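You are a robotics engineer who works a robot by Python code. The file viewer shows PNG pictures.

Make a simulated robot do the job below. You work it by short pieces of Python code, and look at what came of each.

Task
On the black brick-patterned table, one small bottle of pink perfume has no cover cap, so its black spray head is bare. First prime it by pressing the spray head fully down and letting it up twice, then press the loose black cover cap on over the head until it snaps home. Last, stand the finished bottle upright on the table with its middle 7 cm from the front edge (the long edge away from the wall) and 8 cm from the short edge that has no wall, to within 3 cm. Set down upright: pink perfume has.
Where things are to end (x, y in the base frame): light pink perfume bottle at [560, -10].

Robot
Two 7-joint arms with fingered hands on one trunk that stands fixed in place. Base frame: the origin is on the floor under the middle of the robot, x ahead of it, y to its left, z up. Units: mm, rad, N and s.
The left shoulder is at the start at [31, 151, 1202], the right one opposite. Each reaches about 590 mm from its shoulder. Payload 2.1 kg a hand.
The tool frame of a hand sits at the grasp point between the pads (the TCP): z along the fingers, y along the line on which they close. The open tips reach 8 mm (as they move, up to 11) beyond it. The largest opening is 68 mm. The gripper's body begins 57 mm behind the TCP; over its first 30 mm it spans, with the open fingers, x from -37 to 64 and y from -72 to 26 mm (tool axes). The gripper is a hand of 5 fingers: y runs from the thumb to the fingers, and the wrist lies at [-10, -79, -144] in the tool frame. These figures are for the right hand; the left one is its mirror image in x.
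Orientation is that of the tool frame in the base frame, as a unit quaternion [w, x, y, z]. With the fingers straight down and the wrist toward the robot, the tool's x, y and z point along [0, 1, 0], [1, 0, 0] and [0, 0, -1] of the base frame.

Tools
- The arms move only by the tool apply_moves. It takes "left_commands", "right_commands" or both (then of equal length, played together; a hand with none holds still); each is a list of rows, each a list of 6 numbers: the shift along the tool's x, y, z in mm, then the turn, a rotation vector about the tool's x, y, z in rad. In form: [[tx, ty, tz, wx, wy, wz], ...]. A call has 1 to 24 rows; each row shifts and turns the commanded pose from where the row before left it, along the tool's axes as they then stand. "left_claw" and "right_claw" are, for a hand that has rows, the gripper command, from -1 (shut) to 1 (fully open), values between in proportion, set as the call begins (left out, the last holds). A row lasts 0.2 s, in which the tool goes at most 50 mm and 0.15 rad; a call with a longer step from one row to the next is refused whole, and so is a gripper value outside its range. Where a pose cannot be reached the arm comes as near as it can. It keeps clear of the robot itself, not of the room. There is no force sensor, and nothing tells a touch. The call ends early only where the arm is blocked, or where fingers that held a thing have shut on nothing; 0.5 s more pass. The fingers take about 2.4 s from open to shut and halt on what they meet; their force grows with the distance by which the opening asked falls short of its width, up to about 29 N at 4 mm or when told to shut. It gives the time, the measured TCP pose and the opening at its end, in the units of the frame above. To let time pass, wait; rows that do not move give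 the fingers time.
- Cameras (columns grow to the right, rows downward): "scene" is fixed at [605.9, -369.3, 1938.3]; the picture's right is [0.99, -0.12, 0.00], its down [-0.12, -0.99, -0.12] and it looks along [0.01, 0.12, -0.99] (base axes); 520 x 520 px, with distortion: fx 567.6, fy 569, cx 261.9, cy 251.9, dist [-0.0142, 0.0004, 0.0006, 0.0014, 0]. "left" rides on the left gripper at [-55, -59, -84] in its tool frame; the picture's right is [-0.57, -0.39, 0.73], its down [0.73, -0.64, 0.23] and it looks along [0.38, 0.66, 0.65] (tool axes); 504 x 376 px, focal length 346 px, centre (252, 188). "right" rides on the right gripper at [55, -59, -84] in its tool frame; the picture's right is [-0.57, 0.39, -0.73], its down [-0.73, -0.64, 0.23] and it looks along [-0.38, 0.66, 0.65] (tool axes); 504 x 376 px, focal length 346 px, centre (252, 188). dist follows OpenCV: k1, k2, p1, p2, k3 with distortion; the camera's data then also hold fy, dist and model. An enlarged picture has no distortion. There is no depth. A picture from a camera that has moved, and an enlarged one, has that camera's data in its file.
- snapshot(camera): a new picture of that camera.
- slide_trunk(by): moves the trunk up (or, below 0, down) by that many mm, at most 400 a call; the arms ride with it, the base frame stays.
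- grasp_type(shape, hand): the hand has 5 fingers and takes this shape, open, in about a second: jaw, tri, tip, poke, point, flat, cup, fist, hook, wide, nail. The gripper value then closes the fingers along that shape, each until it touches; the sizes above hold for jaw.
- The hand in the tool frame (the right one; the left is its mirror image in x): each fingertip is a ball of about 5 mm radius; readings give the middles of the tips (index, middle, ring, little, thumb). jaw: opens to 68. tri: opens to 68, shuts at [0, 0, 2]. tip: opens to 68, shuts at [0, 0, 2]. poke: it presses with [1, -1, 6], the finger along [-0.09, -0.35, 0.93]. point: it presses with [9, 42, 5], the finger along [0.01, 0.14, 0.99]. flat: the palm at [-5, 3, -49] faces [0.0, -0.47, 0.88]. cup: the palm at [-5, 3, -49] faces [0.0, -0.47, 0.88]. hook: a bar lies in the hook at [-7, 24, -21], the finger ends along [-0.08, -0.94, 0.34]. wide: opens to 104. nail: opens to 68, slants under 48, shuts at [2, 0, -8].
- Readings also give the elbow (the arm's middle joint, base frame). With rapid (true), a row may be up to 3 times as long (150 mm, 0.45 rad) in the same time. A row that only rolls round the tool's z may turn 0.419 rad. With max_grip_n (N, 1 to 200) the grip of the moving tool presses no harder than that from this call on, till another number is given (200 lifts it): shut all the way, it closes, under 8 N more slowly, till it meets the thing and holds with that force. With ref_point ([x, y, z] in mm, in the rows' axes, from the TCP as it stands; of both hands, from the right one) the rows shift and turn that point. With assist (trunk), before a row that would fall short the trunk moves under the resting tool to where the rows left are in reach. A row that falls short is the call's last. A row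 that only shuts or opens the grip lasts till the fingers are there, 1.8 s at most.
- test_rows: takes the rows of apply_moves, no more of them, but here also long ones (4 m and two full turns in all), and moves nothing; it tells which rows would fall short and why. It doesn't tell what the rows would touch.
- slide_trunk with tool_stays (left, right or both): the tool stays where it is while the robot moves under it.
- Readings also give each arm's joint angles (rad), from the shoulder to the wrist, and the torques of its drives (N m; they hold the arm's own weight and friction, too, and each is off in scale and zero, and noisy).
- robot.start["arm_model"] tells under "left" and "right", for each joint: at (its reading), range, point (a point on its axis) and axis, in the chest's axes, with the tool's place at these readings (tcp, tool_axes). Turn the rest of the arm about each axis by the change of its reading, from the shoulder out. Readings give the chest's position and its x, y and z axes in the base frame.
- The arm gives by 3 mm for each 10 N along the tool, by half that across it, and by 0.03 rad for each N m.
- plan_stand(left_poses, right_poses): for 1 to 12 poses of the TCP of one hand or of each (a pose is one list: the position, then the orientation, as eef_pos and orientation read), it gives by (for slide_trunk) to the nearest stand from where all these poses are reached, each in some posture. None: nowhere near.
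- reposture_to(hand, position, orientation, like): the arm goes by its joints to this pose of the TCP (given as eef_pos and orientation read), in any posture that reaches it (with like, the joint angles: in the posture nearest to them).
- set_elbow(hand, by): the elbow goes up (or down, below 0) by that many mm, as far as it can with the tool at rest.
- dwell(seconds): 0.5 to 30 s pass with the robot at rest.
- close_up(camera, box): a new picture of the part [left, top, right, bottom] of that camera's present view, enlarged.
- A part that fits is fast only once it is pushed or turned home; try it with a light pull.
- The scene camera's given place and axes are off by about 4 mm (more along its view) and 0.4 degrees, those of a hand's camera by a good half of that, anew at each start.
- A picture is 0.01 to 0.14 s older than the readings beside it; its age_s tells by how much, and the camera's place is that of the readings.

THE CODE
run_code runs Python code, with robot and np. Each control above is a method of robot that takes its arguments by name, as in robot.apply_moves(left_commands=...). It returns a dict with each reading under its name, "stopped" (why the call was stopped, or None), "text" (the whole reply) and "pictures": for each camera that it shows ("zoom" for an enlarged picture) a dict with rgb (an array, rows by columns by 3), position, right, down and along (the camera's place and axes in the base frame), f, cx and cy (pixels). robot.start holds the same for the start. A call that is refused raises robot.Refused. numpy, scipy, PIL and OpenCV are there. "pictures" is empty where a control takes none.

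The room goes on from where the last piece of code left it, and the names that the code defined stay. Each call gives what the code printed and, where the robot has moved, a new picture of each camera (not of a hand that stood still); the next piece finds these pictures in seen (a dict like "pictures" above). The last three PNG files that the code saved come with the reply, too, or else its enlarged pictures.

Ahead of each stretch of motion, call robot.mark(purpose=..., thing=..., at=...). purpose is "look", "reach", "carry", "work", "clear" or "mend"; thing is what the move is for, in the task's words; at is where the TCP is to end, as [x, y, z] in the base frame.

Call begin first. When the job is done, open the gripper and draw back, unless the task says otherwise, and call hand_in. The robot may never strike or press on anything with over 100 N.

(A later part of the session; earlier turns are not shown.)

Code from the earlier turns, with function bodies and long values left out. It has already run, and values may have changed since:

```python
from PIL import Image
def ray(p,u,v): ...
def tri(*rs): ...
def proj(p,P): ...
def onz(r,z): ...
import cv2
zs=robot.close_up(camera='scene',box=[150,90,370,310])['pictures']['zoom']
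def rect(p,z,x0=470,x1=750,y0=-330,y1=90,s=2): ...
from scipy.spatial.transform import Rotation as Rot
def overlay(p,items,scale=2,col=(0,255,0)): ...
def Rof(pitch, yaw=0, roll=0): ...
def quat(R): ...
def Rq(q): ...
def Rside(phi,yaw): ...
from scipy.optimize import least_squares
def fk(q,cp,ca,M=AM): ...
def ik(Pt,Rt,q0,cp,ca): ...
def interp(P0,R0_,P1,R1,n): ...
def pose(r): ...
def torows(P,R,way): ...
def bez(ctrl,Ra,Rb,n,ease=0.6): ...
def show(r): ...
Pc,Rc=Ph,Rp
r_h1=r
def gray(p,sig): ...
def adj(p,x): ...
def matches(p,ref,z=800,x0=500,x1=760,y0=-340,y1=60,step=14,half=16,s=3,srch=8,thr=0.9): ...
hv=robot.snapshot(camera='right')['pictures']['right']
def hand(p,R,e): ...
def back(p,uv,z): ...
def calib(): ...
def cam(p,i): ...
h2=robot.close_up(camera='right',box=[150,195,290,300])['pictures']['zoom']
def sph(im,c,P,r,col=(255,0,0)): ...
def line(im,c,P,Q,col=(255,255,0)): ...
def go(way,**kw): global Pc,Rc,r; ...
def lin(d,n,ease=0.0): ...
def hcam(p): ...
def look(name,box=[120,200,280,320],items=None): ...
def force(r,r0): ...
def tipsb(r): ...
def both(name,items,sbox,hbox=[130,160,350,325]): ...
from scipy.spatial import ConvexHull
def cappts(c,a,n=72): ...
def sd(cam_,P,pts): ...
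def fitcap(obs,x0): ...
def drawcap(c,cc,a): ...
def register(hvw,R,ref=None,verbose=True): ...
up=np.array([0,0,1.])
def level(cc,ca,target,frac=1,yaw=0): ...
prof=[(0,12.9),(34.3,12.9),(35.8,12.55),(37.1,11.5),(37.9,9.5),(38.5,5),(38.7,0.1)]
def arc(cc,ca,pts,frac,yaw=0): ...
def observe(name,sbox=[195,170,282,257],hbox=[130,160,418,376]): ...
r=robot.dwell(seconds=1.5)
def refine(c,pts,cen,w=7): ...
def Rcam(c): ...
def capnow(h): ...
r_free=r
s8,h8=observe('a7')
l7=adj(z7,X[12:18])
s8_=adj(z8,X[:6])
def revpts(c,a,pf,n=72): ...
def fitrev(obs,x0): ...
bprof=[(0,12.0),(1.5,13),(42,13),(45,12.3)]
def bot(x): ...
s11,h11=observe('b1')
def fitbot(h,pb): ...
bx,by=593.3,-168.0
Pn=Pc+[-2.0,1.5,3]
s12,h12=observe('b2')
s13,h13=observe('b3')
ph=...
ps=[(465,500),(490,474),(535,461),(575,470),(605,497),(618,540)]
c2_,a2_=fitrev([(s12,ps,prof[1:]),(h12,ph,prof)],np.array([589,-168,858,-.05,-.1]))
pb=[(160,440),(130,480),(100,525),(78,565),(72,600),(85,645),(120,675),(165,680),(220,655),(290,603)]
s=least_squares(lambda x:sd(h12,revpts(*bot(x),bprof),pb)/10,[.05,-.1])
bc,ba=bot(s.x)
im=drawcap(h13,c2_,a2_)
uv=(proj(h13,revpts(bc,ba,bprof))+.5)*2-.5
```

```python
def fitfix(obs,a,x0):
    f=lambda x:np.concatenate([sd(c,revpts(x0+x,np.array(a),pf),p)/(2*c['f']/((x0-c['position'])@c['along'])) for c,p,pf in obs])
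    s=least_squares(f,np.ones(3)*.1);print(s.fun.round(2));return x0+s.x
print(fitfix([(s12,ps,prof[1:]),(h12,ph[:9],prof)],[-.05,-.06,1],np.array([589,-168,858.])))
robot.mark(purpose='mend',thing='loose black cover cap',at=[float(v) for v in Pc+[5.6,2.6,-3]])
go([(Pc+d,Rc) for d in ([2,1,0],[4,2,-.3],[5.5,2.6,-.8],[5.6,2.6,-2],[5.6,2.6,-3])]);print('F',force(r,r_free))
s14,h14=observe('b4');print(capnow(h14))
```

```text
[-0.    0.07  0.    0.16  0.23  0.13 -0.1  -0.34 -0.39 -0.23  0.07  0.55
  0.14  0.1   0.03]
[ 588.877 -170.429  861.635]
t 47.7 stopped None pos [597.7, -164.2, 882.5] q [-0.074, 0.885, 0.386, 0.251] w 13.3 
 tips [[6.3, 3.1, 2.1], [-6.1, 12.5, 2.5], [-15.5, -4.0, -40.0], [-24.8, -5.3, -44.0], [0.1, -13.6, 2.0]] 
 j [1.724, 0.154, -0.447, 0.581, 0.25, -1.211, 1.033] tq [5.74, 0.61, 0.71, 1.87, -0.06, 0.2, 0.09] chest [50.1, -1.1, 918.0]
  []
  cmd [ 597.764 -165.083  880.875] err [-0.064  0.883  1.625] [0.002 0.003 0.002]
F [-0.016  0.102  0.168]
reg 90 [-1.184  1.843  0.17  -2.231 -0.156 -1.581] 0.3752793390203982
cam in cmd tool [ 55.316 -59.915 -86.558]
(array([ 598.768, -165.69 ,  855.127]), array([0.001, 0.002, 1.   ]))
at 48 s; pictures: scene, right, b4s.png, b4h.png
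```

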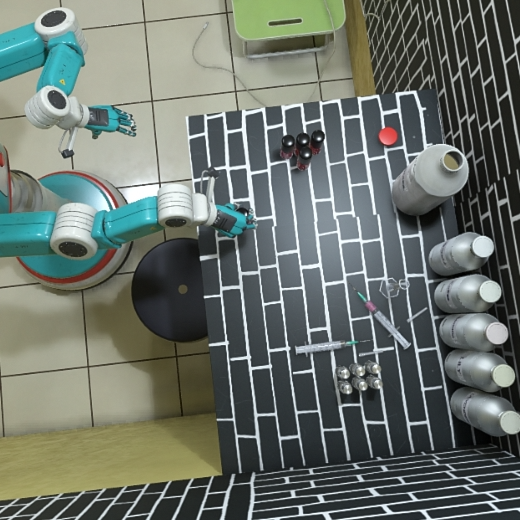

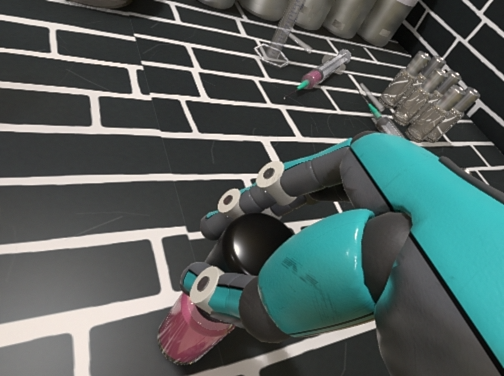

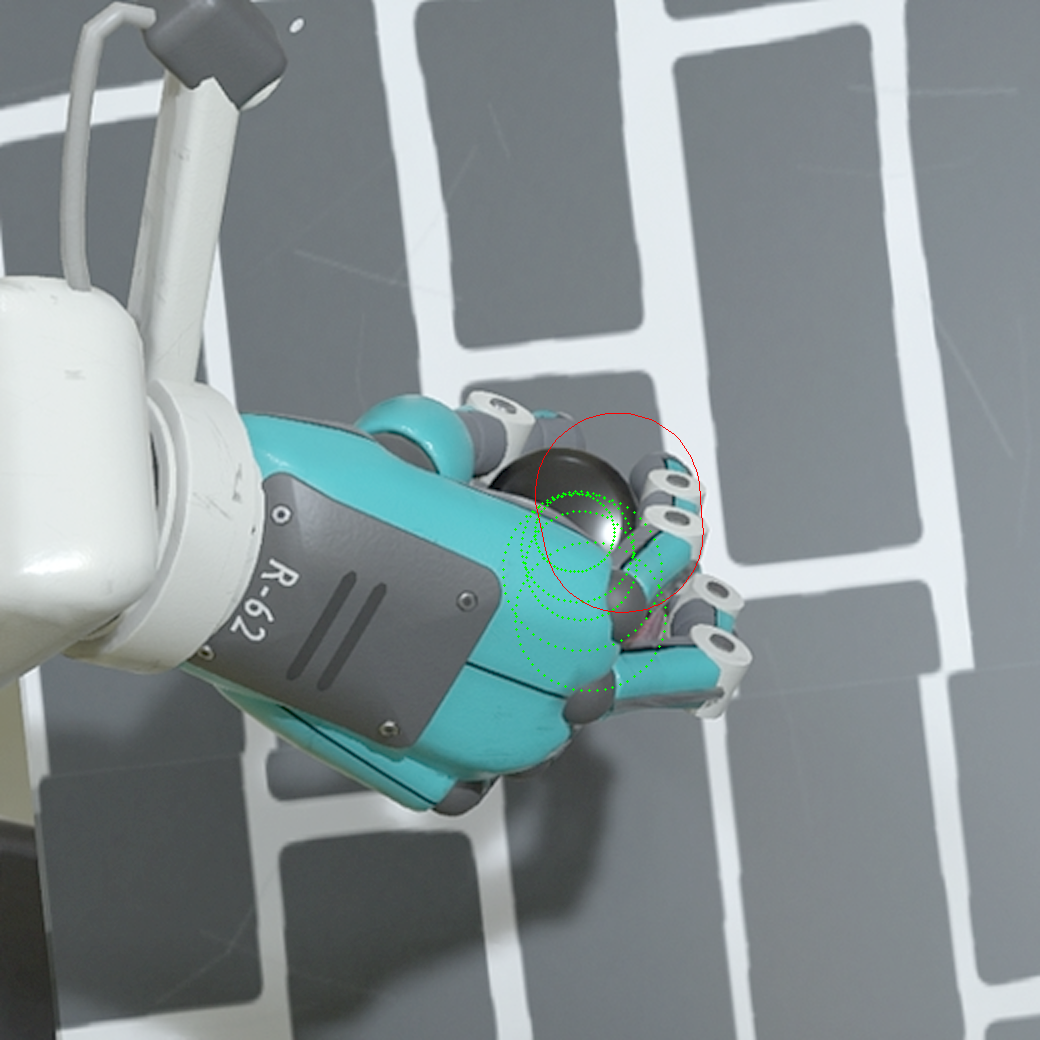

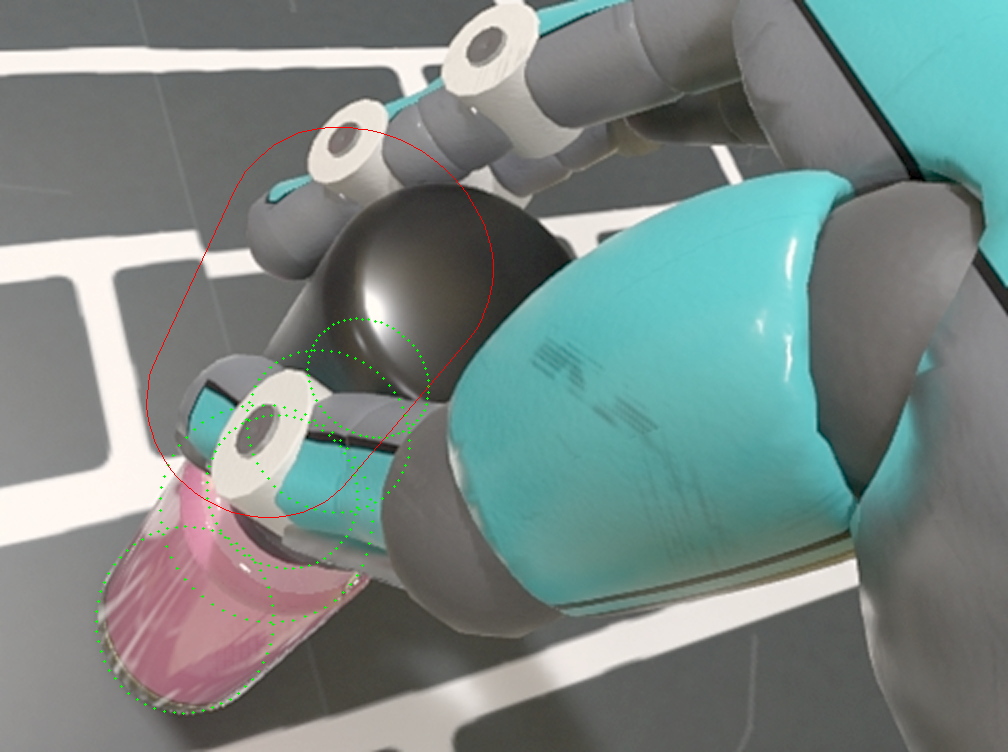

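```python
ph=[(455,184),(400,190),(355,215),(320,265),(290,315),(270,350),(510,202),(555,236)]
ps=[(492,487),(520,460),(560,449),(600,459),(627,484),(638,510)]
print(fitfix([(s14,ps,prof[1:]),(h14,ph,prof)],[-.01,0,1],np.array([591,-168,858.])))
robot.mark(purpose='mend',thing='loose black cover cap',at=[float(v) for v in Pc])
go([(Pc,Rc)]*5,right_claw=0.45)
s15,h15=observe('b5')
```

```text
[-0.21 -0.02  0.09  0.09 -0.05 -0.24  0.01 -0.17  0.13  0.16  0.04 -0.14
 -0.    0.07]
[ 591.573 -170.582  859.489]
t 49.7 stopped None pos [597.6, -164.1, 882.4] q [-0.074, 0.885, 0.386, 0.251] w 50.5 
 tips [[6.1, 29.0, 3.6], [-6.0, 28.8, 1.8], [-15.8, -4.4, -37.3], [-23.4, -5.1, -40.8], [-0.1, -30.5, 2.1]] 
 j [1.724, 0.152, -0.447, 0.581, 0.25, -1.211, 1.033] tq [6.02, 0.0, 0.66, 1.74, -0.08, 0.27, 0.03] chest [50.1, -1.1, 918.0]
  []
  cmd [ 597.764 -165.083  880.875] err [-0.164  0.983  1.525] [0.002 0.003 0.002]
reg 90 [-1.38   1.462 -0.331 -1.922 -0.524 -1.7  ] 0.39225400398467913
cam in cmd tool [ 54.835 -59.963 -86.261]
at 50 s; pictures: scene, right, b5s.png, b5h.png
```

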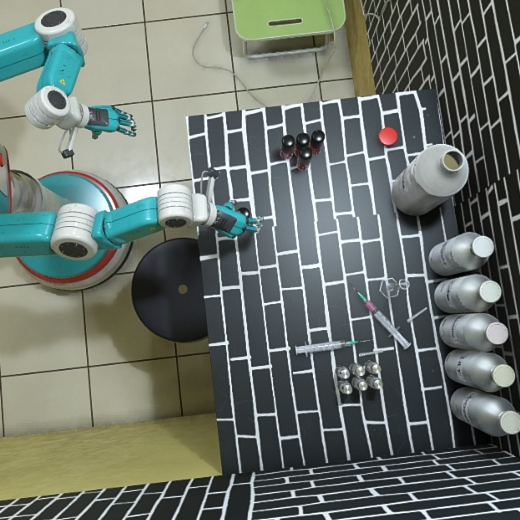

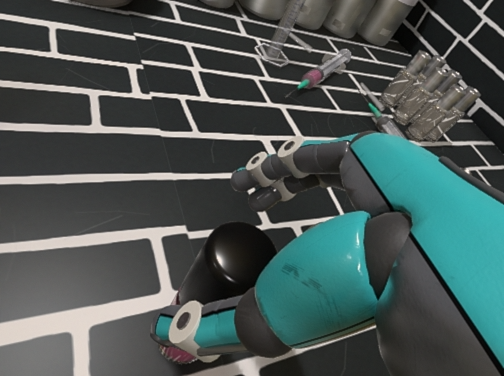

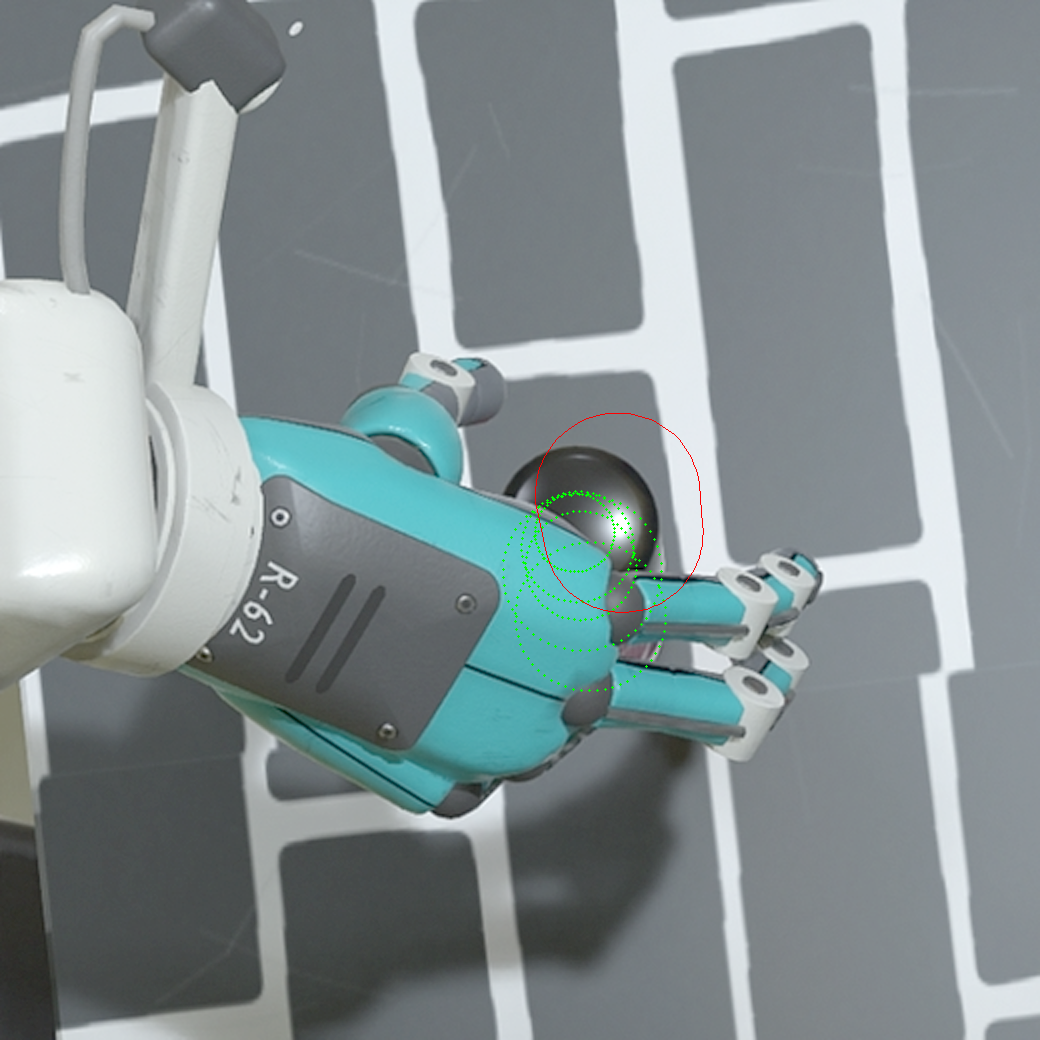

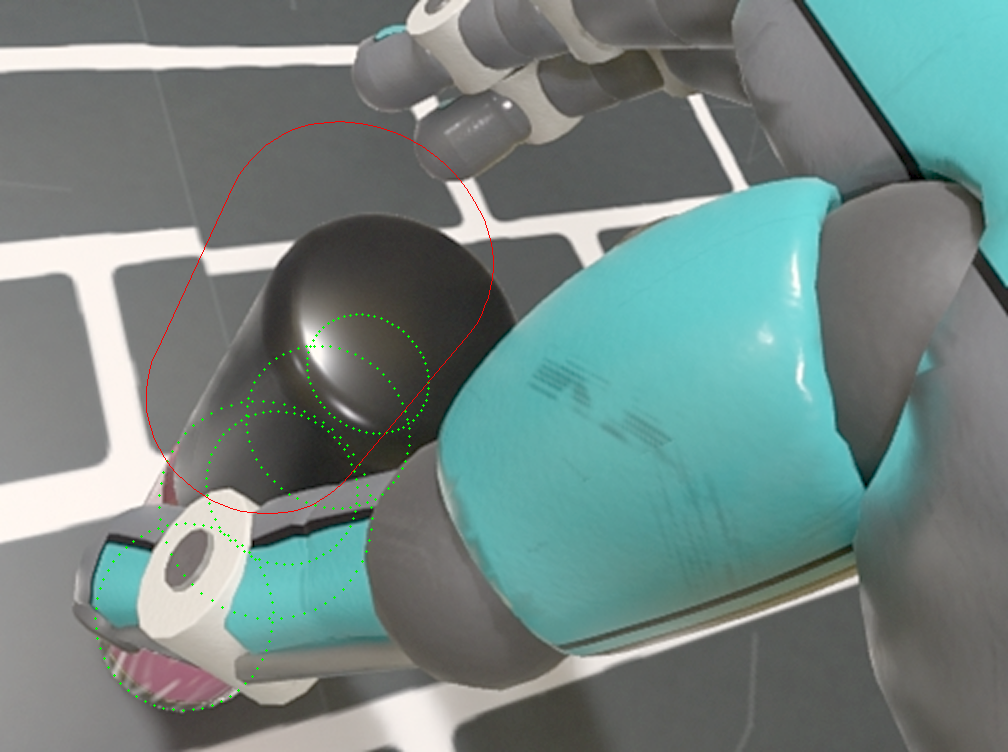

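```python
ph=[(372,214),(325,223),(285,253),(255,303),(220,367),(185,430),(174,470),(178,498),(425,225),(470,257),(505,303)]
ps=[(507,487),(535,458),(578,446),(620,458),(648,487),(658,525),(652,558)]
c2_,a2_=fitrev([(s15,ps,prof[1:]),(h15,ph,prof)],np.array([593,-168,850,0.01,0.01]));print(c2_,a2_)
print(fitfix([(s15,ps,prof[1:]),(h15,ph,prof)],[0,0,1.],np.array([593,-168,850.])))
print('ref',fitfix([(s8_,[(257,430),(336,354),(415,432),(280,375),(393,377),(327,573),(280,560),(375,555)],prof),(l7,[(357,405),(380,340),(440,296),(490,303),(560,362),(630,435),(622,505),(580,550),(535,562),(450,507),(375,452)],prof)],[0,0,1.],np.array([695,-36,845.])))
print('ref base',fitfix([(s8_,[(243,560),(241,595),(265,637),(315,654),(365,637),(392,595)],bprof),(l7,[(700,480),(780,547),(799,600),(780,650),(740,685),(700,693),(620,637),(560,592)],bprof)],[0,0,1.],np.array([695,-36,800.])))
```

```text
res [-0.12 -0.04  0.02 -0.   -0.05 -0.14 -0.05  0.1   0.09  0.   -0.05 -0.09
 -0.04  0.12 -0.05  0.15 -0.18 -0.1 ]
[ 593.673 -168.198  849.35 ] [ 0.006 -0.004  1.   ]
[-0.12 -0.03  0.02 -0.   -0.05 -0.12 -0.03  0.1   0.1   0.01 -0.07 -0.13
 -0.09  0.16  0.02  0.16 -0.16 -0.07]
[ 593.884 -168.305  849.295]
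[-0.37  0.03 -0.07  0.13  0.21  0.01  0.25 -0.15  0.34  0.4   0.11  0.17
  0.2  -0.35  0.69  0.56 -0.14 -0.21  0.13]
ref [695.401 -37.105 846.894]
[-0.05  0.15  0.08 -0.32 -0.18  0.33  0.06  0.16 -0.16  0.01  0.2   0.14
 -0.23 -0.1 ]
ref base [695.792 -37.219 796.755]
at 50 s; pictures: none, as the robot has not moved
```

```python
bx,by=593.6,-168.2
B=[(bx,by,799.5,12.8),(bx,by,842,13),(bx,by,849.3,12.9),(bx,by,883.6,12.9)]
fd=np.array([-0.09,-0.32,0.94]);fd/=np.linalg.norm(fd)
Rb=Rof(19,0);v=np.cross(Rb@fd,[0,0,-1]);Rv=Rot.from_rotvec(v/np.linalg.norm(v)*np.arcsin(np.linalg.norm(v))).as_matrix()@Rb
Rv=Rot.from_euler('z',-10,degrees=True).as_matrix()@Rv
tip=np.array([1.4,0.8,1.4])
Ph=np.array([bx,by,888+5+18])-Rv@tip-[1.5,1,0.4]
print(Rv@fd,Ph,Ph+Rv@[-10,-79,-144],np.linalg.norm(Rot.from_matrix(Rv@Rc.T).as_rotvec()))
way=bez([Pc,Pc+[-2,-1,24],Ph],Rc,Rv,7)
t=robot.test_rows(right_commands=torows(Pc,Rc,way))['text'];print(t)
for P_,R_ in way: print((P_+np.array(r['right_fingertips'])[[0,1,2,4]]@R_.T-[bx,by,888]).round().tolist())
if t.startswith('every'):
    robot.mark(purpose='reach',thing='black cover cap',at=[float(v) for v in Ph])
    go(way)
    r=robot.grasp_type(shape='poke',hand='right');show(r)
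    s16,h16=observe('c1',hbox=[0,166,281,376])
    im=overlay(h16,B);line(im,h16,[bx,by,850],[bx,by,920]);Image.fromarray(im).save('c1h.png')
```

```text
[ 0. -0. -1.] [ 590.651 -170.458  911.537] [ 467.834 -169.057 1021.04 ] 0.6829224152116166
every row is in reach
right fingertips at the last pose, as now bent (base frame): [[619.0, -169.0, 919.0], [617.0, -181.0, 919.0], [571.0, -185.0, 944.0], [568.0, -193.0, 947.0], [563.0, -164.0, 901.0]]
[[30.0, -11.0, -0.0], [23.0, -20.0, -4.0], [-22.0, -16.0, 22.0], [-18.0, 24.0, -8.0]]
[[30.0, -9.0, 7.0], [23.0, -19.0, 3.0], [-22.0, -17.0, 29.0], [-20.0, 21.0, -3.0]]
[[30.0, -7.0, 14.0], [24.0, -18.0, 12.0], [-21.0, -17.0, 37.0], [-23.0, 18.0, 2.0]]
[[29.0, -6.0, 21.0], [24.0, -17.0, 19.0], [-21.0, -17.0, 44.0], [-25.0, 14.0, 6.0]]
[[28.0, -4.0, 26.0], [24.0, -15.0, 25.0], [-22.0, -18.0, 50.0], [-28.0, 10.0, 9.0]]
[[27.0, -3.0, 29.0], [24.0, -14.0, 29.0], [-22.0, -18.0, 54.0], [-29.0, 6.0, 11.0]]
[[26.0, -2.0, 30.0], [23.0, -14.0, 31.0], [-22.0, -18.0, 56.0], [-31.0, 4.0, 12.0]]
t 52.2 stopped None pos [591.0, -170.0, 913.3] q [0.094, 0.76, 0.627, 0.138] w 50.5 
 tips [[6.1, 29.0, 3.6], [-6.0, 28.8, 1.8], [-15.8, -4.4, -37.3], [-23.4, -5.1, -40.8], [-0.1, -30.5, 2.1]] 
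 j [1.763, 0.206, -0.511, 0.674, 0.374, -1.189, 0.365] tq [6.22, -0.27, 0.79, 1.43, -0.05, 0.34, 0.02] chest [50.1, -1.0, 918.0]
  []
  cmd [ 590.651 -170.458  911.537] err [0.349 0.458 1.763] [ 0.003  0.004 -0.001]
t 53.8 stopped None pos [591.0, -170.2, 913.1] q [0.094, 0.76, 0.627, 0.138] w 0.0 
 tips [[1.1, 0.6, 2.4], [-6.4, -1.9, -29.5], [-16.9, -3.4, -33.4], [-25.5, -6.3, -36.1], [9.9, 1.0, -25.4]] 
 j [1.761, 0.206, -0.511, 0.675, 0.374, -1.19, 0.365] tq [6.2, -0.07, 0.78, 1.41, -0.04, 0.3, 0.05] chest [50.0, -1.1, 918.0]
  []
reg 68 [ 0.143  0.126 -1.065 -3.705 -1.529  0.223] 0.3558763206156092
cam in cmd tool [ 54.598 -58.393 -86.38 ]
at 54 s; pictures: scene, right, c1s.png, c1h.png
```

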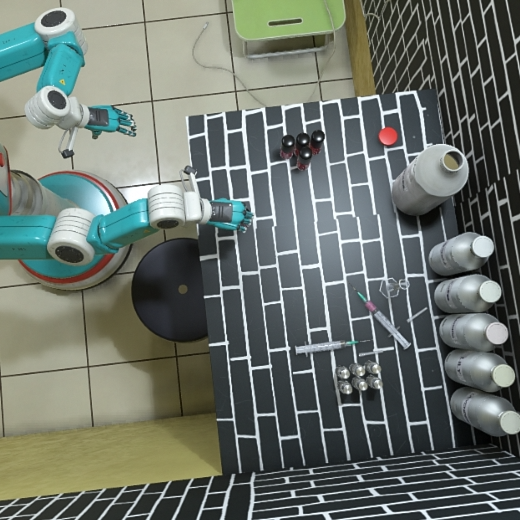

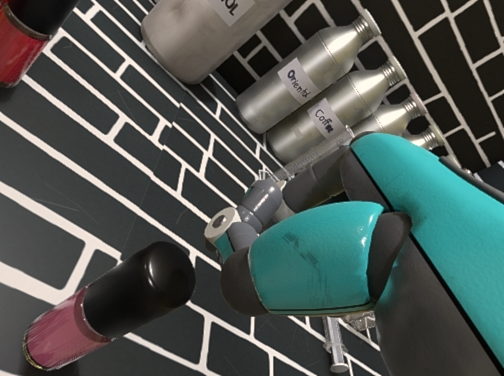

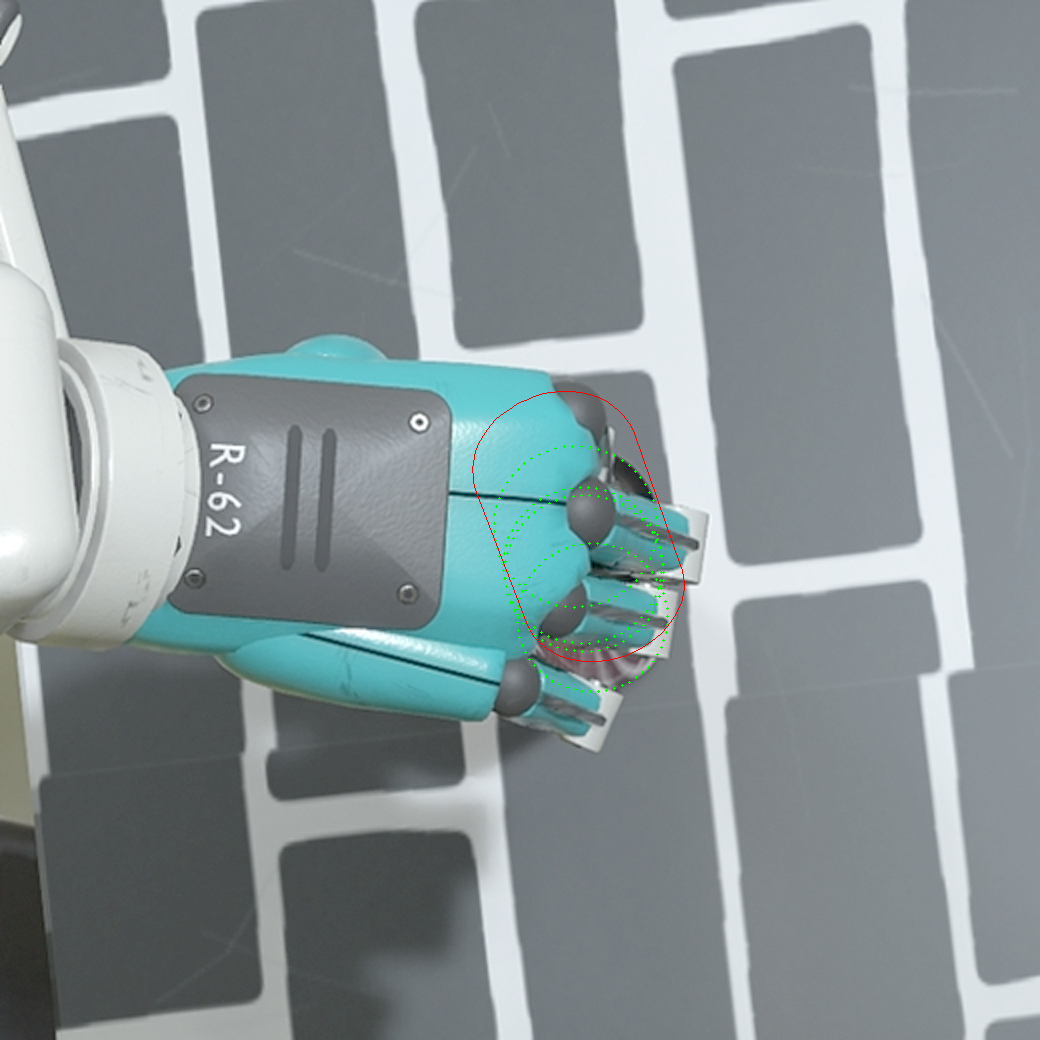

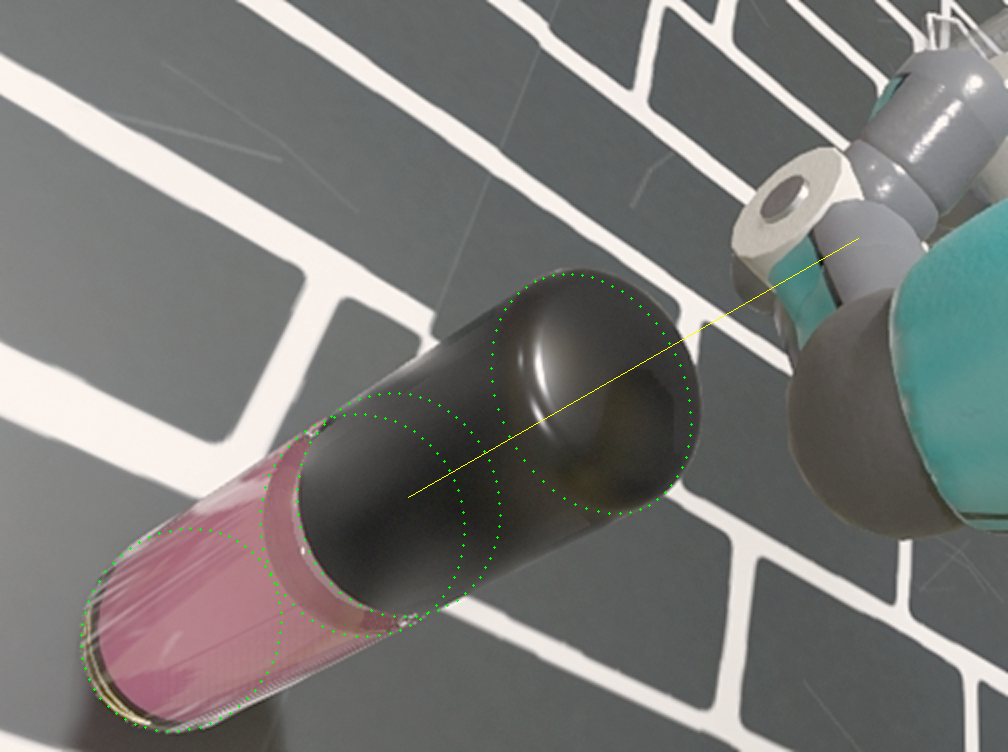

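```python
dcam=np.array([(490/2-h2['cx'])/h2['f'],(333/2-h2['cy'])/h2['f'],1]);dcam=dcam/np.linalg.norm(dcam)*119.0
tipnow=lambda h:h['position']+Rcam(h)@dcam
T=tipnow(h16);print(T,proj(h16,T)*2)
d=np.array([bx,by,888+4.7+1.5])-T;print(d)
robot.mark(purpose='reach',thing='black cover cap',at=[float(v) for v in Pc+d])
go([(Pc+[d[0]*s,d[1]*s,d[2]*t],Rc) for s,t in ((.6,.3),(1,.65),(1,.88),(1,1))]);r_top=r;Ptop=Pc.copy()
def obs2(name):
    h=robot.close_up(camera='right',box=[0,166,281,376])['pictures']['zoom'];e=register(robot.snapshot(camera='right')['pictures']['right'],pose(r)[1]);h={**h,**e}
    im=overlay(h,B);line(im,h,[bx,by,880],[bx,by,920]);Image.fromarray(im).save(name+'.png');print('tip',tipnow(h));return h
h17=obs2('c2')
```

```text
[ 594.299 -167.595  910.749] [780.821 270.436]
[ -0.699  -0.605 -16.549]
t 55.1 stopped None pos [589.5, -168.8, 894.6] q [0.094, 0.76, 0.627, 0.138] w 0.0 
 tips [[1.7, 1.0, 2.8], [-6.4, -2.8, -31.6], [-17.3, -3.4, -36.9], [-25.0, -6.7, -40.8], [3.7, -2.1, -27.2]] 
 j [1.679, 0.234, -0.51, 0.78, 0.365, -1.201, 0.394] tq [5.71, 0.53, 0.86, 1.59, -0.06, 0.28, 0.06] chest [50.1, -1.1, 918.0]
  []
  cmd [ 589.952 -171.063  894.988] err [-0.452  2.263 -0.388] [ 0.003  0.004 -0.001]
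reg 58 [-0.394 -0.309 -1.451 -1.76  -0.682 -1.824] 0.337681199059894
tip [ 593.023 -167.744  893.826]
at 55 s; pictures: scene, right, c2.png
```

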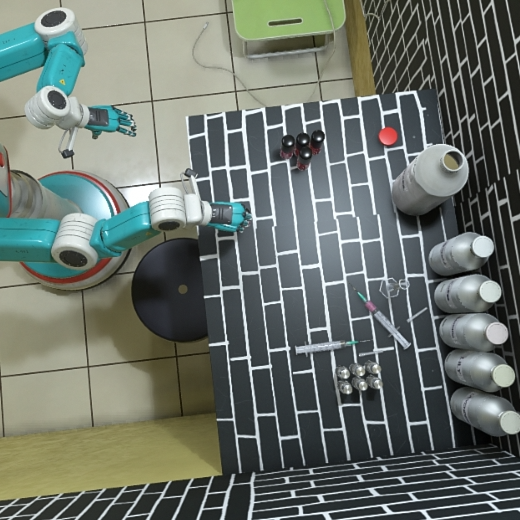

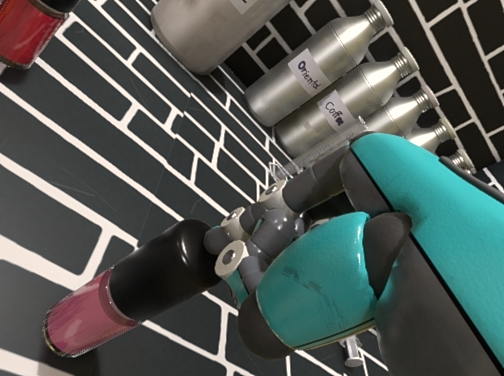

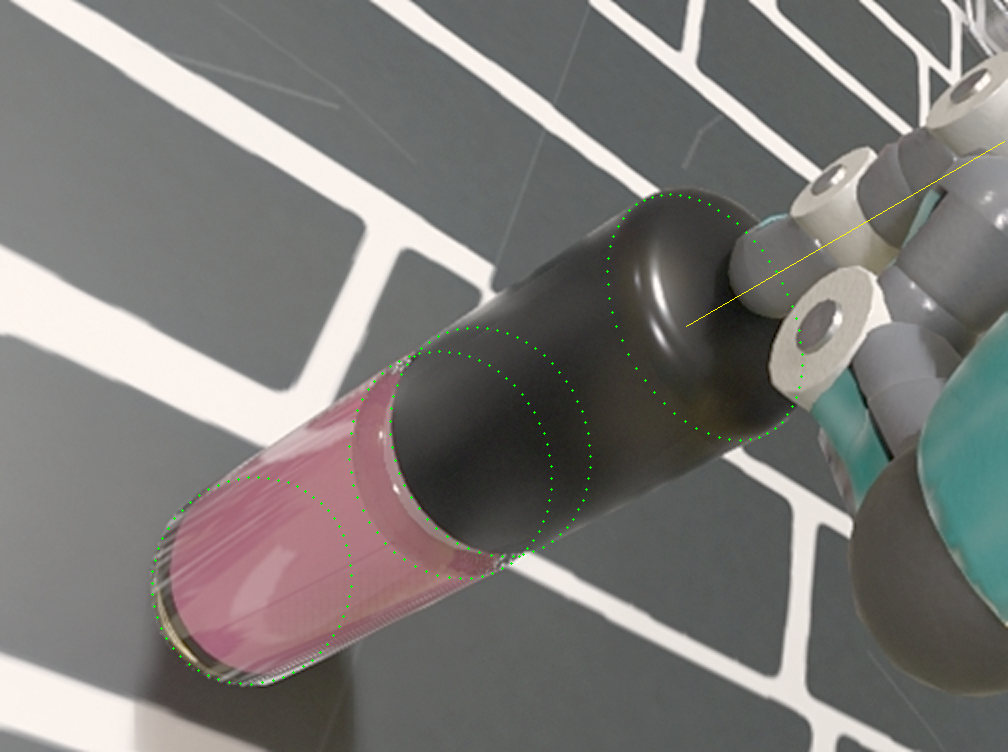

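```python
robot.mark(purpose='work',thing='black cover cap',at=[float(v) for v in Pc+[1.2,-.8,-11]])
go(lin([1.2,-.8,-11],8));print('F',force(r,r_top))
h18=obs2('c3')
```

```text
t 57.1 stopped None pos [588.5, -170.3, 890.6] q [0.097, 0.759, 0.628, 0.143] w 0.0 
 tips [[1.0, 3.3, 2.3], [-6.4, -2.8, -31.6], [-17.3, -3.4, -36.9], [-25.0, -6.7, -40.8], [3.7, -2.1, -27.2]] 
 j [1.656, 0.241, -0.506, 0.794, 0.361, -1.182, 0.398] tq [-0.88, -0.07, -0.39, -2.66, 0.28, -2.05, -0.2] chest [47.4, 1.4, 917.9]
  []
  cmd [ 591.152 -171.863  883.988] err [-2.652  1.563  6.612] [ 0.004 -0.007  0.002]
F [ 5.737  0.399 14.185]
reg 55 [-1.629 -0.71  -0.209 -1.082 -1.381 -0.163] 0.3601636331162173
tip [ 591.866 -167.751  890.483]
at 57 s; pictures: scene, right, c3.png
```

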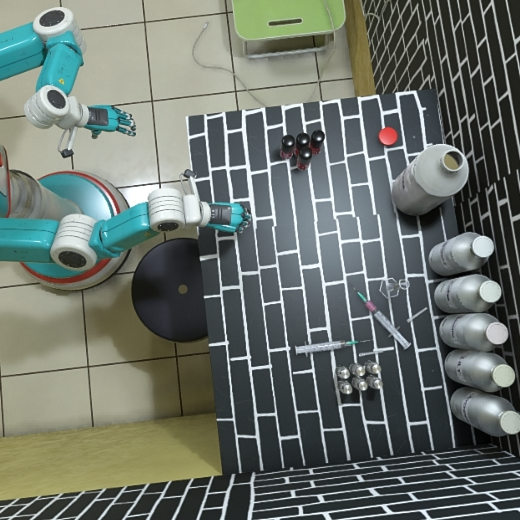

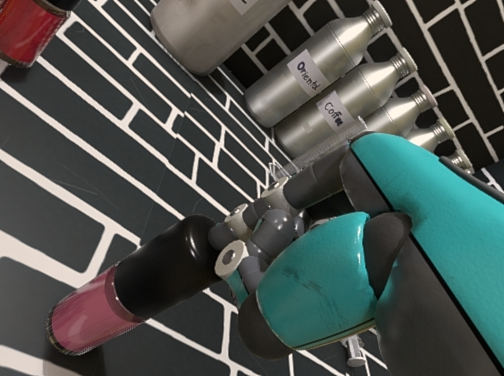

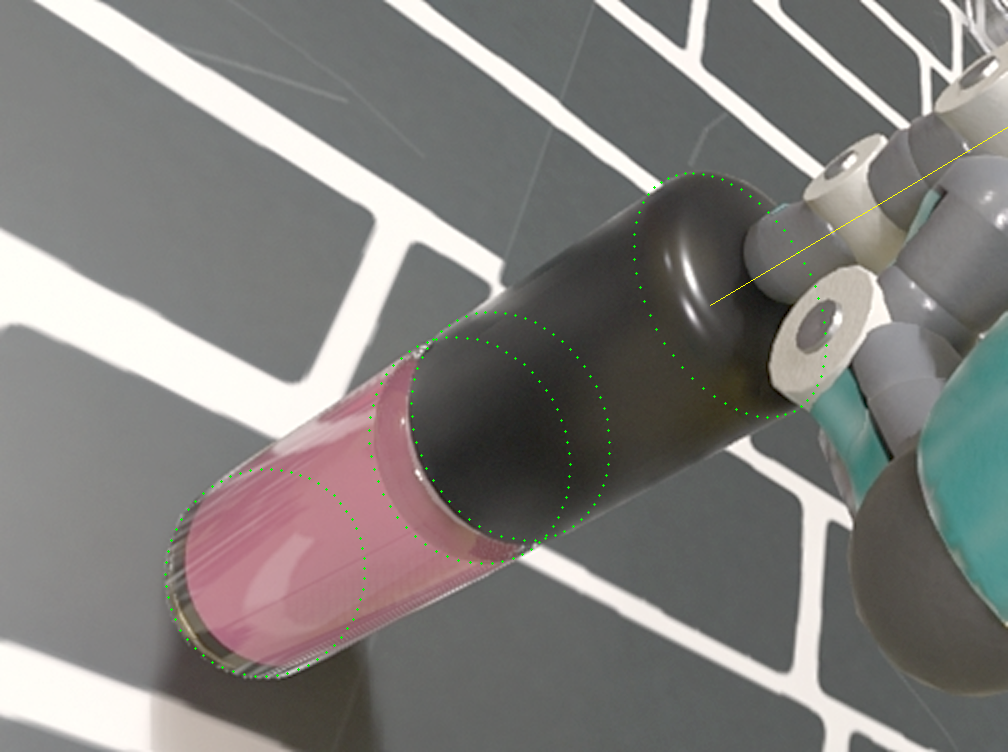

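```python
def strip(h,ang=np.radians(150),zs_=(836,856)):
    th=np.linspace(ang-1.1,ang+1.1,330);zz=np.linspace(zs_[1],zs_[0],400);T_,Z_=np.meshgrid(th,zz)
    P=np.stack([bx+12.9*np.cos(T_),by+12.9*np.sin(T_),Z_],-1).reshape(-1,3);uv=proj(h,P).reshape(*T_.shape,2).astype(np.float32)
    im=cv2.remap(h['rgb'],uv[...,0],uv[...,1],cv2.INTER_CUBIC);im=(255*(im/255.)**.6).astype(np.uint8);im[::20,:12]=255;im[::100,:30]=255;return im
robot.mark(purpose='work',thing='black cover cap',at=[float(v) for v in Pc+[.4,-.4,-5]])
go(lin([.4,-.4,-5],6));print('F',force(r,r_top))
h19=obs2('c4')
Image.fromarray(np.hstack([strip(h) for h in (h16,h17,h18,h19)])).save('st.png')
```

```text
t 58.8 stopped None pos [587.7, -170.5, 892.1] q [0.099, 0.758, 0.628, 0.145] w 0.0 
 tips [[2.1, 3.9, 3.4], [-6.4, -2.8, -31.6], [-17.3, -3.4, -36.9], [-25.0, -6.7, -40.8], [3.7, -2.1, -27.2]] 
 j [1.653, 0.239, -0.506, 0.787, 0.36, -1.168, 0.398] tq [-5.35, 0.03, -0.91, -4.6, 0.79, -3.39, -0.34] chest [45.9, 1.0, 918.2]
  []
  cmd [ 591.552 -172.263  878.988] err [-3.852  1.763 13.112] [ 0.003 -0.013  0.003]
F [ 9.915 -0.682 22.066]
reg 58 [-0.81   0.347 -1.08  -1.783 -0.136 -0.558] 0.37479337239208477
tip [ 591.621 -167.361  889.881]
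at 59 s; pictures: scene, c4.png, st.png
```

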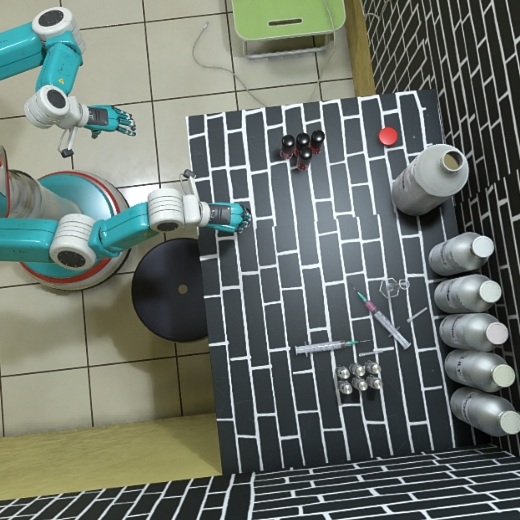

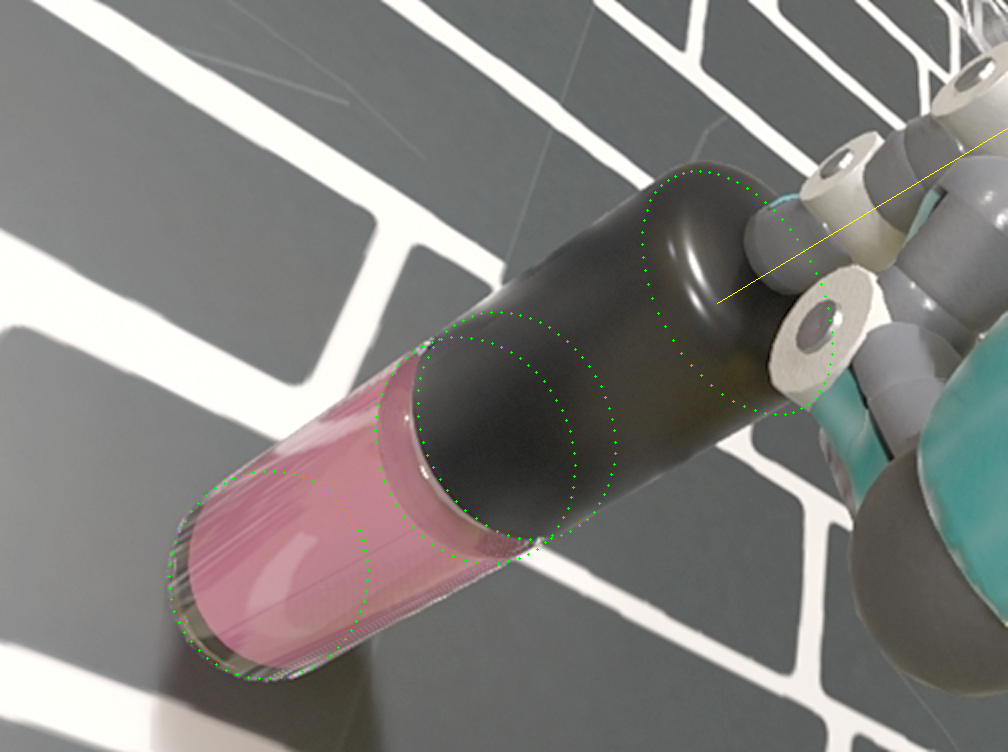

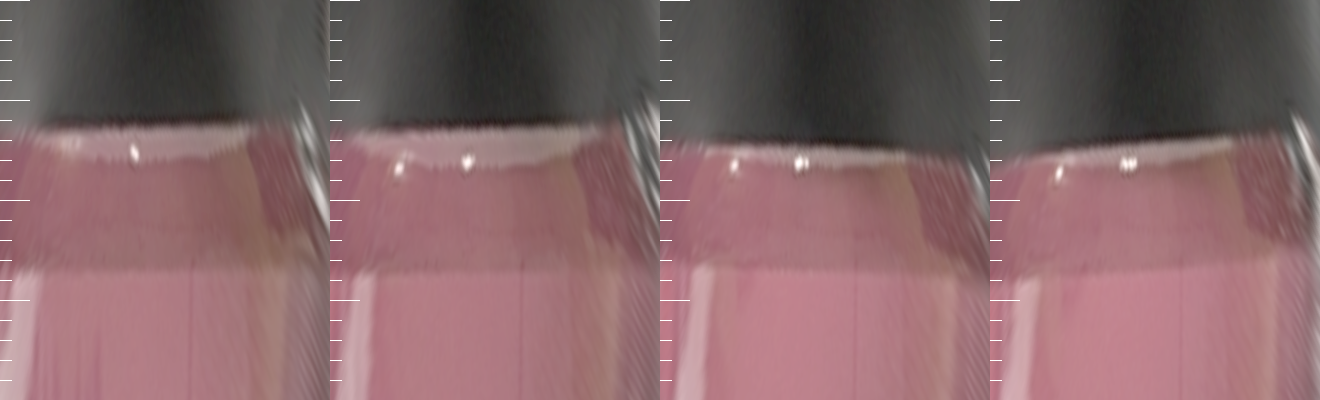

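```python
def strip2(h,x,y,zs_=(795,860),k=12):
    d=h['position']-[x,y,0];ang=np.arctan2(d[1],d[0])
    th=np.linspace(ang-1.1,ang+1.1,300);zz=np.arange(zs_[1],zs_[0],-1/k);T_,Z_=np.meshgrid(th,zz)
    P=np.stack([x+12.9*np.cos(T_),y+12.9*np.sin(T_),Z_],-1).reshape(-1,3);uv=proj(h,P).reshape(*T_.shape,2).astype(np.float32)
    im=cv2.remap(h['rgb'],uv[...,0],uv[...,1],cv2.INTER_CUBIC);im=(255*(im/255.)**.6).astype(np.uint8);im[::k,:10]=255;im[::5*k,:30]=255;im[::5*k,145:155]=255;return im
red=onz(ray(s8_,546/2,572/2),881.5);pink=onz(ray(s8_,336/2,431/2),881.5);print(red,pink)
hr={**robot.close_up(camera='right',box=[0,0,112,84])['pictures']['zoom'],**{k:h19[k] for k in ('position','right','down','along')}}
hv_={**hv,**register(hv,pose(r_h1)[1],zs)}
Image.fromarray(np.hstack([strip2(h17,bx,by),strip2(h19,bx,by),strip2(l7,*pink[:2]),strip2(l7,*red[:2]),strip2(hr,*red[:2]),strip2(hv_,*red[:2])])).save('st.png')
```

```text
[726.155 -64.087 881.5  ] [695.614 -37.007 881.5  ]
reg 59 [-0.126  0.419  0.206 -1.303 -1.661 -0.717] 0.5166105361562471
at 59 s; pictures: st.png
```

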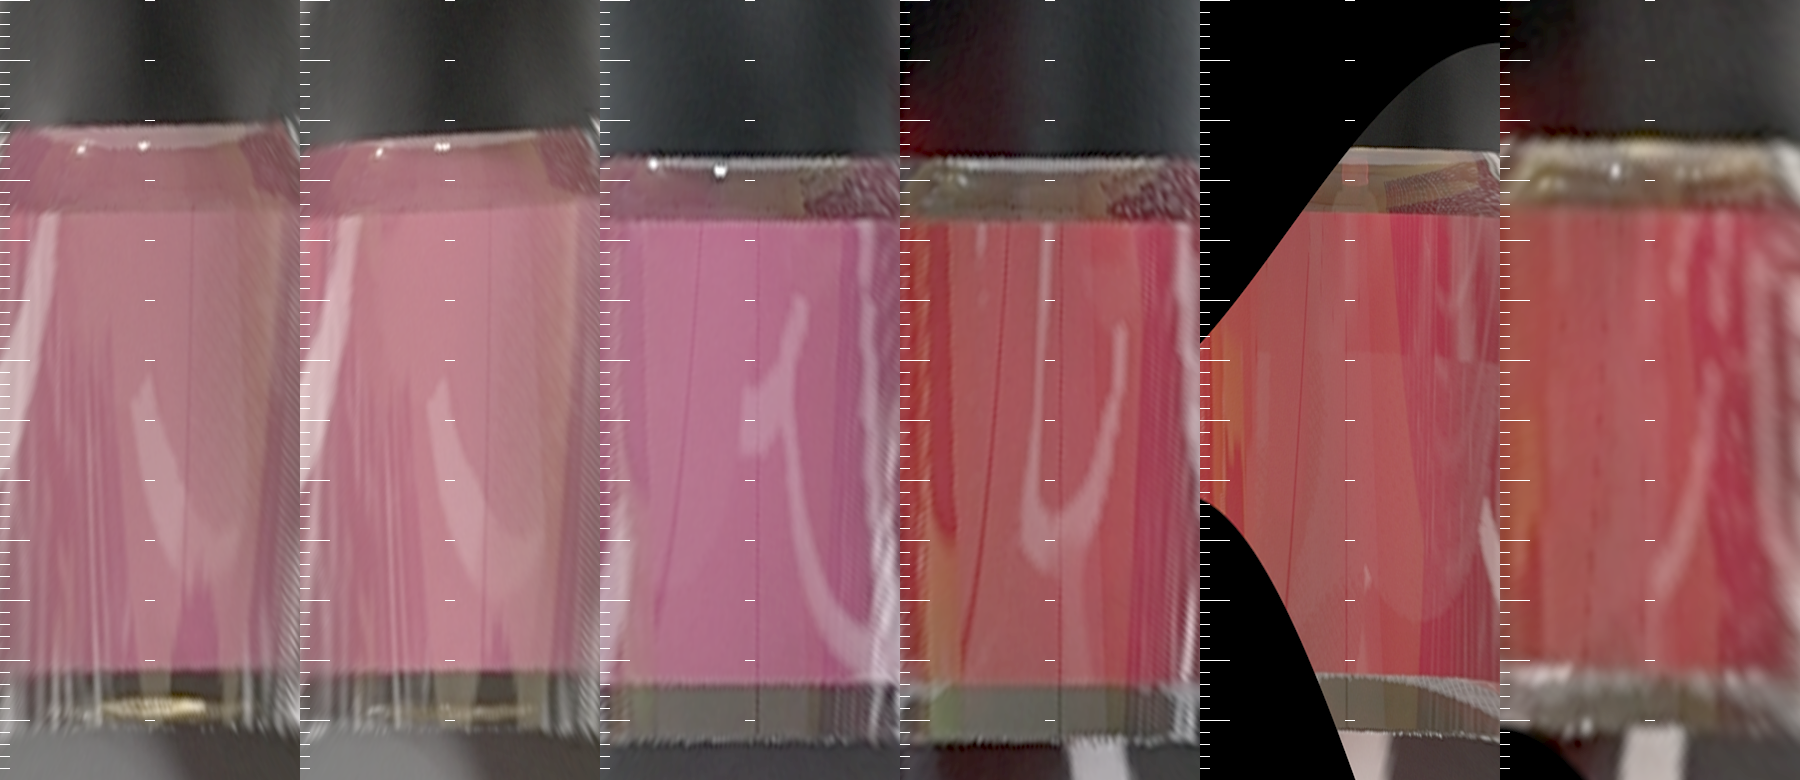

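```python
robot.mark(purpose='work',thing='black cover cap',at=[float(v) for v in Pc+[0,-.8,-5]])
go(lin([0,-.8,-5],7));print('F',force(r,r_top))
h20=obs2('c5')
Image.fromarray(np.hstack([strip(h) for h in (h17,h18,h19,h20)])).save('st.png')
```

```text
t 60.7 stopped None pos [587.7, -170.1, 891.4] q [0.102, 0.758, 0.627, 0.149] w 0.0 
 tips [[1.3, 4.1, 2.6], [-6.4, -2.8, -31.6], [-17.3, -3.4, -36.9], [-25.0, -6.7, -40.8], [3.7, -2.1, -27.2]] 
 j [1.642, 0.244, -0.504, 0.796, 0.36, -1.157, 0.398] tq [-9.4, 0.73, -1.89, -7.11, 0.75, -4.98, -0.52] chest [44.2, 0.6, 917.8]
  []
  cmd [ 591.552 -173.063  873.988] err [-3.852  2.963 17.412] [ 0.004 -0.023  0.001]
F [14.967  1.134 30.188]
reg 52 [-0.738 -1.227 -0.384 -0.759 -0.266 -0.801] 0.342660716226643
tip [ 590.817 -168.511  889.614]
at 61 s; pictures: scene, c5.png, st.png
```

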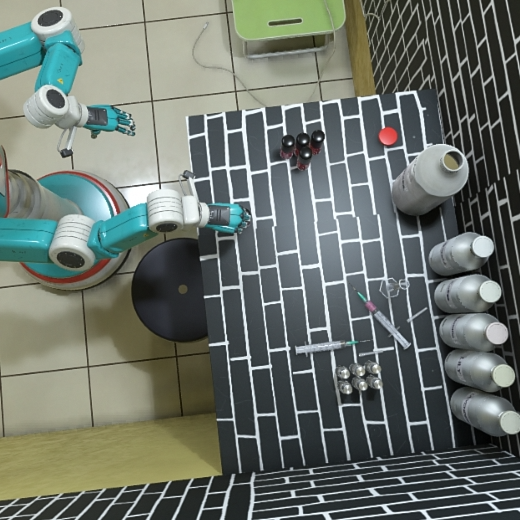

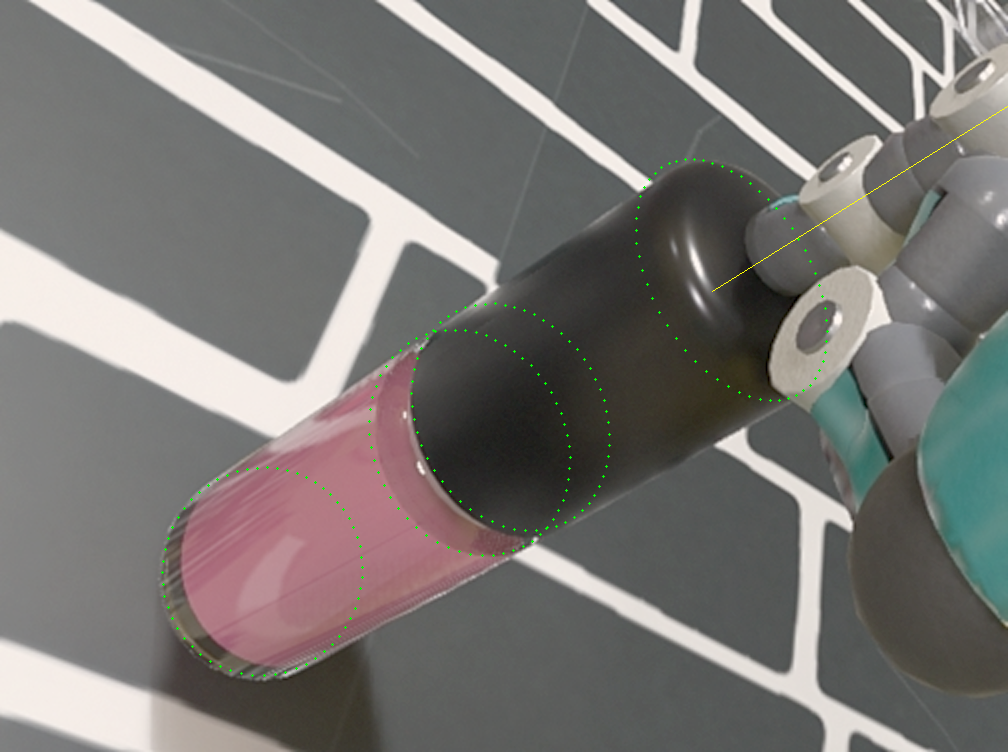

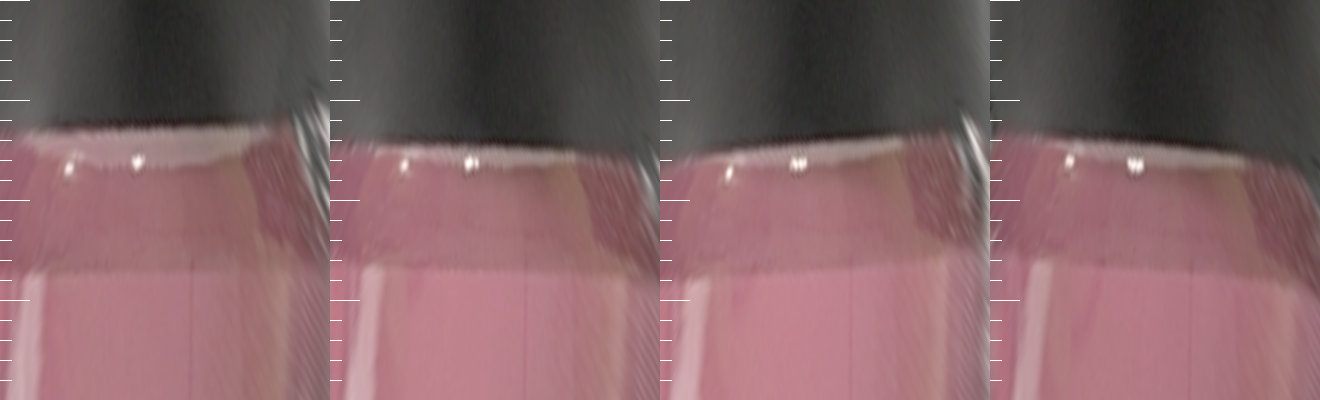

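```python
robot.mark(purpose='clear',thing='black cover cap',at=[float(v) for v in Ptop+[-2,0,10]])
way=bez([Pc,Ptop],Rc,Rc,17,0)+[(Ptop+[0,0,2],Rc),(Ptop+[-.5,0,5.5],Rc),(Ptop+[-2,0,10],Rc)]
go(way);print('F',force(r,r_top))
h21=obs2('c6')
Image.fromarray(np.hstack([strip(h) for h in (h16,h17,h20,h21)])).save('st.png')
```

```text
t 65.0 stopped None pos [586.0, -170.7, 906.8] q [0.096, 0.759, 0.629, 0.138] w 0.0 
 tips [[1.9, -0.5, 1.9], [-6.4, -2.8, -31.6], [-17.3, -3.4, -36.9], [-25.0, -6.7, -40.8], [3.7, -2.1, -27.2]] 
 j [1.702, 0.234, -0.501, 0.784, 0.365, -1.227, 0.38] tq [6.16, 0.66, 0.92, 1.66, -0.04, 0.24, 0.01] chest [50.1, 0.4, 918.7]
  []
  cmd [ 587.952 -171.063  904.988] err [-1.952  0.363  1.812] [-0.001  0.002  0.003]
F [ 1.1    0.076 -0.607]
reg 65 [-0.506  0.404 -0.964 -1.563 -1.101  0.496] 0.3849501714179394
tip [ 590.591 -168.583  903.985]
at 65 s; pictures: scene, right, c6.png, st.png
```

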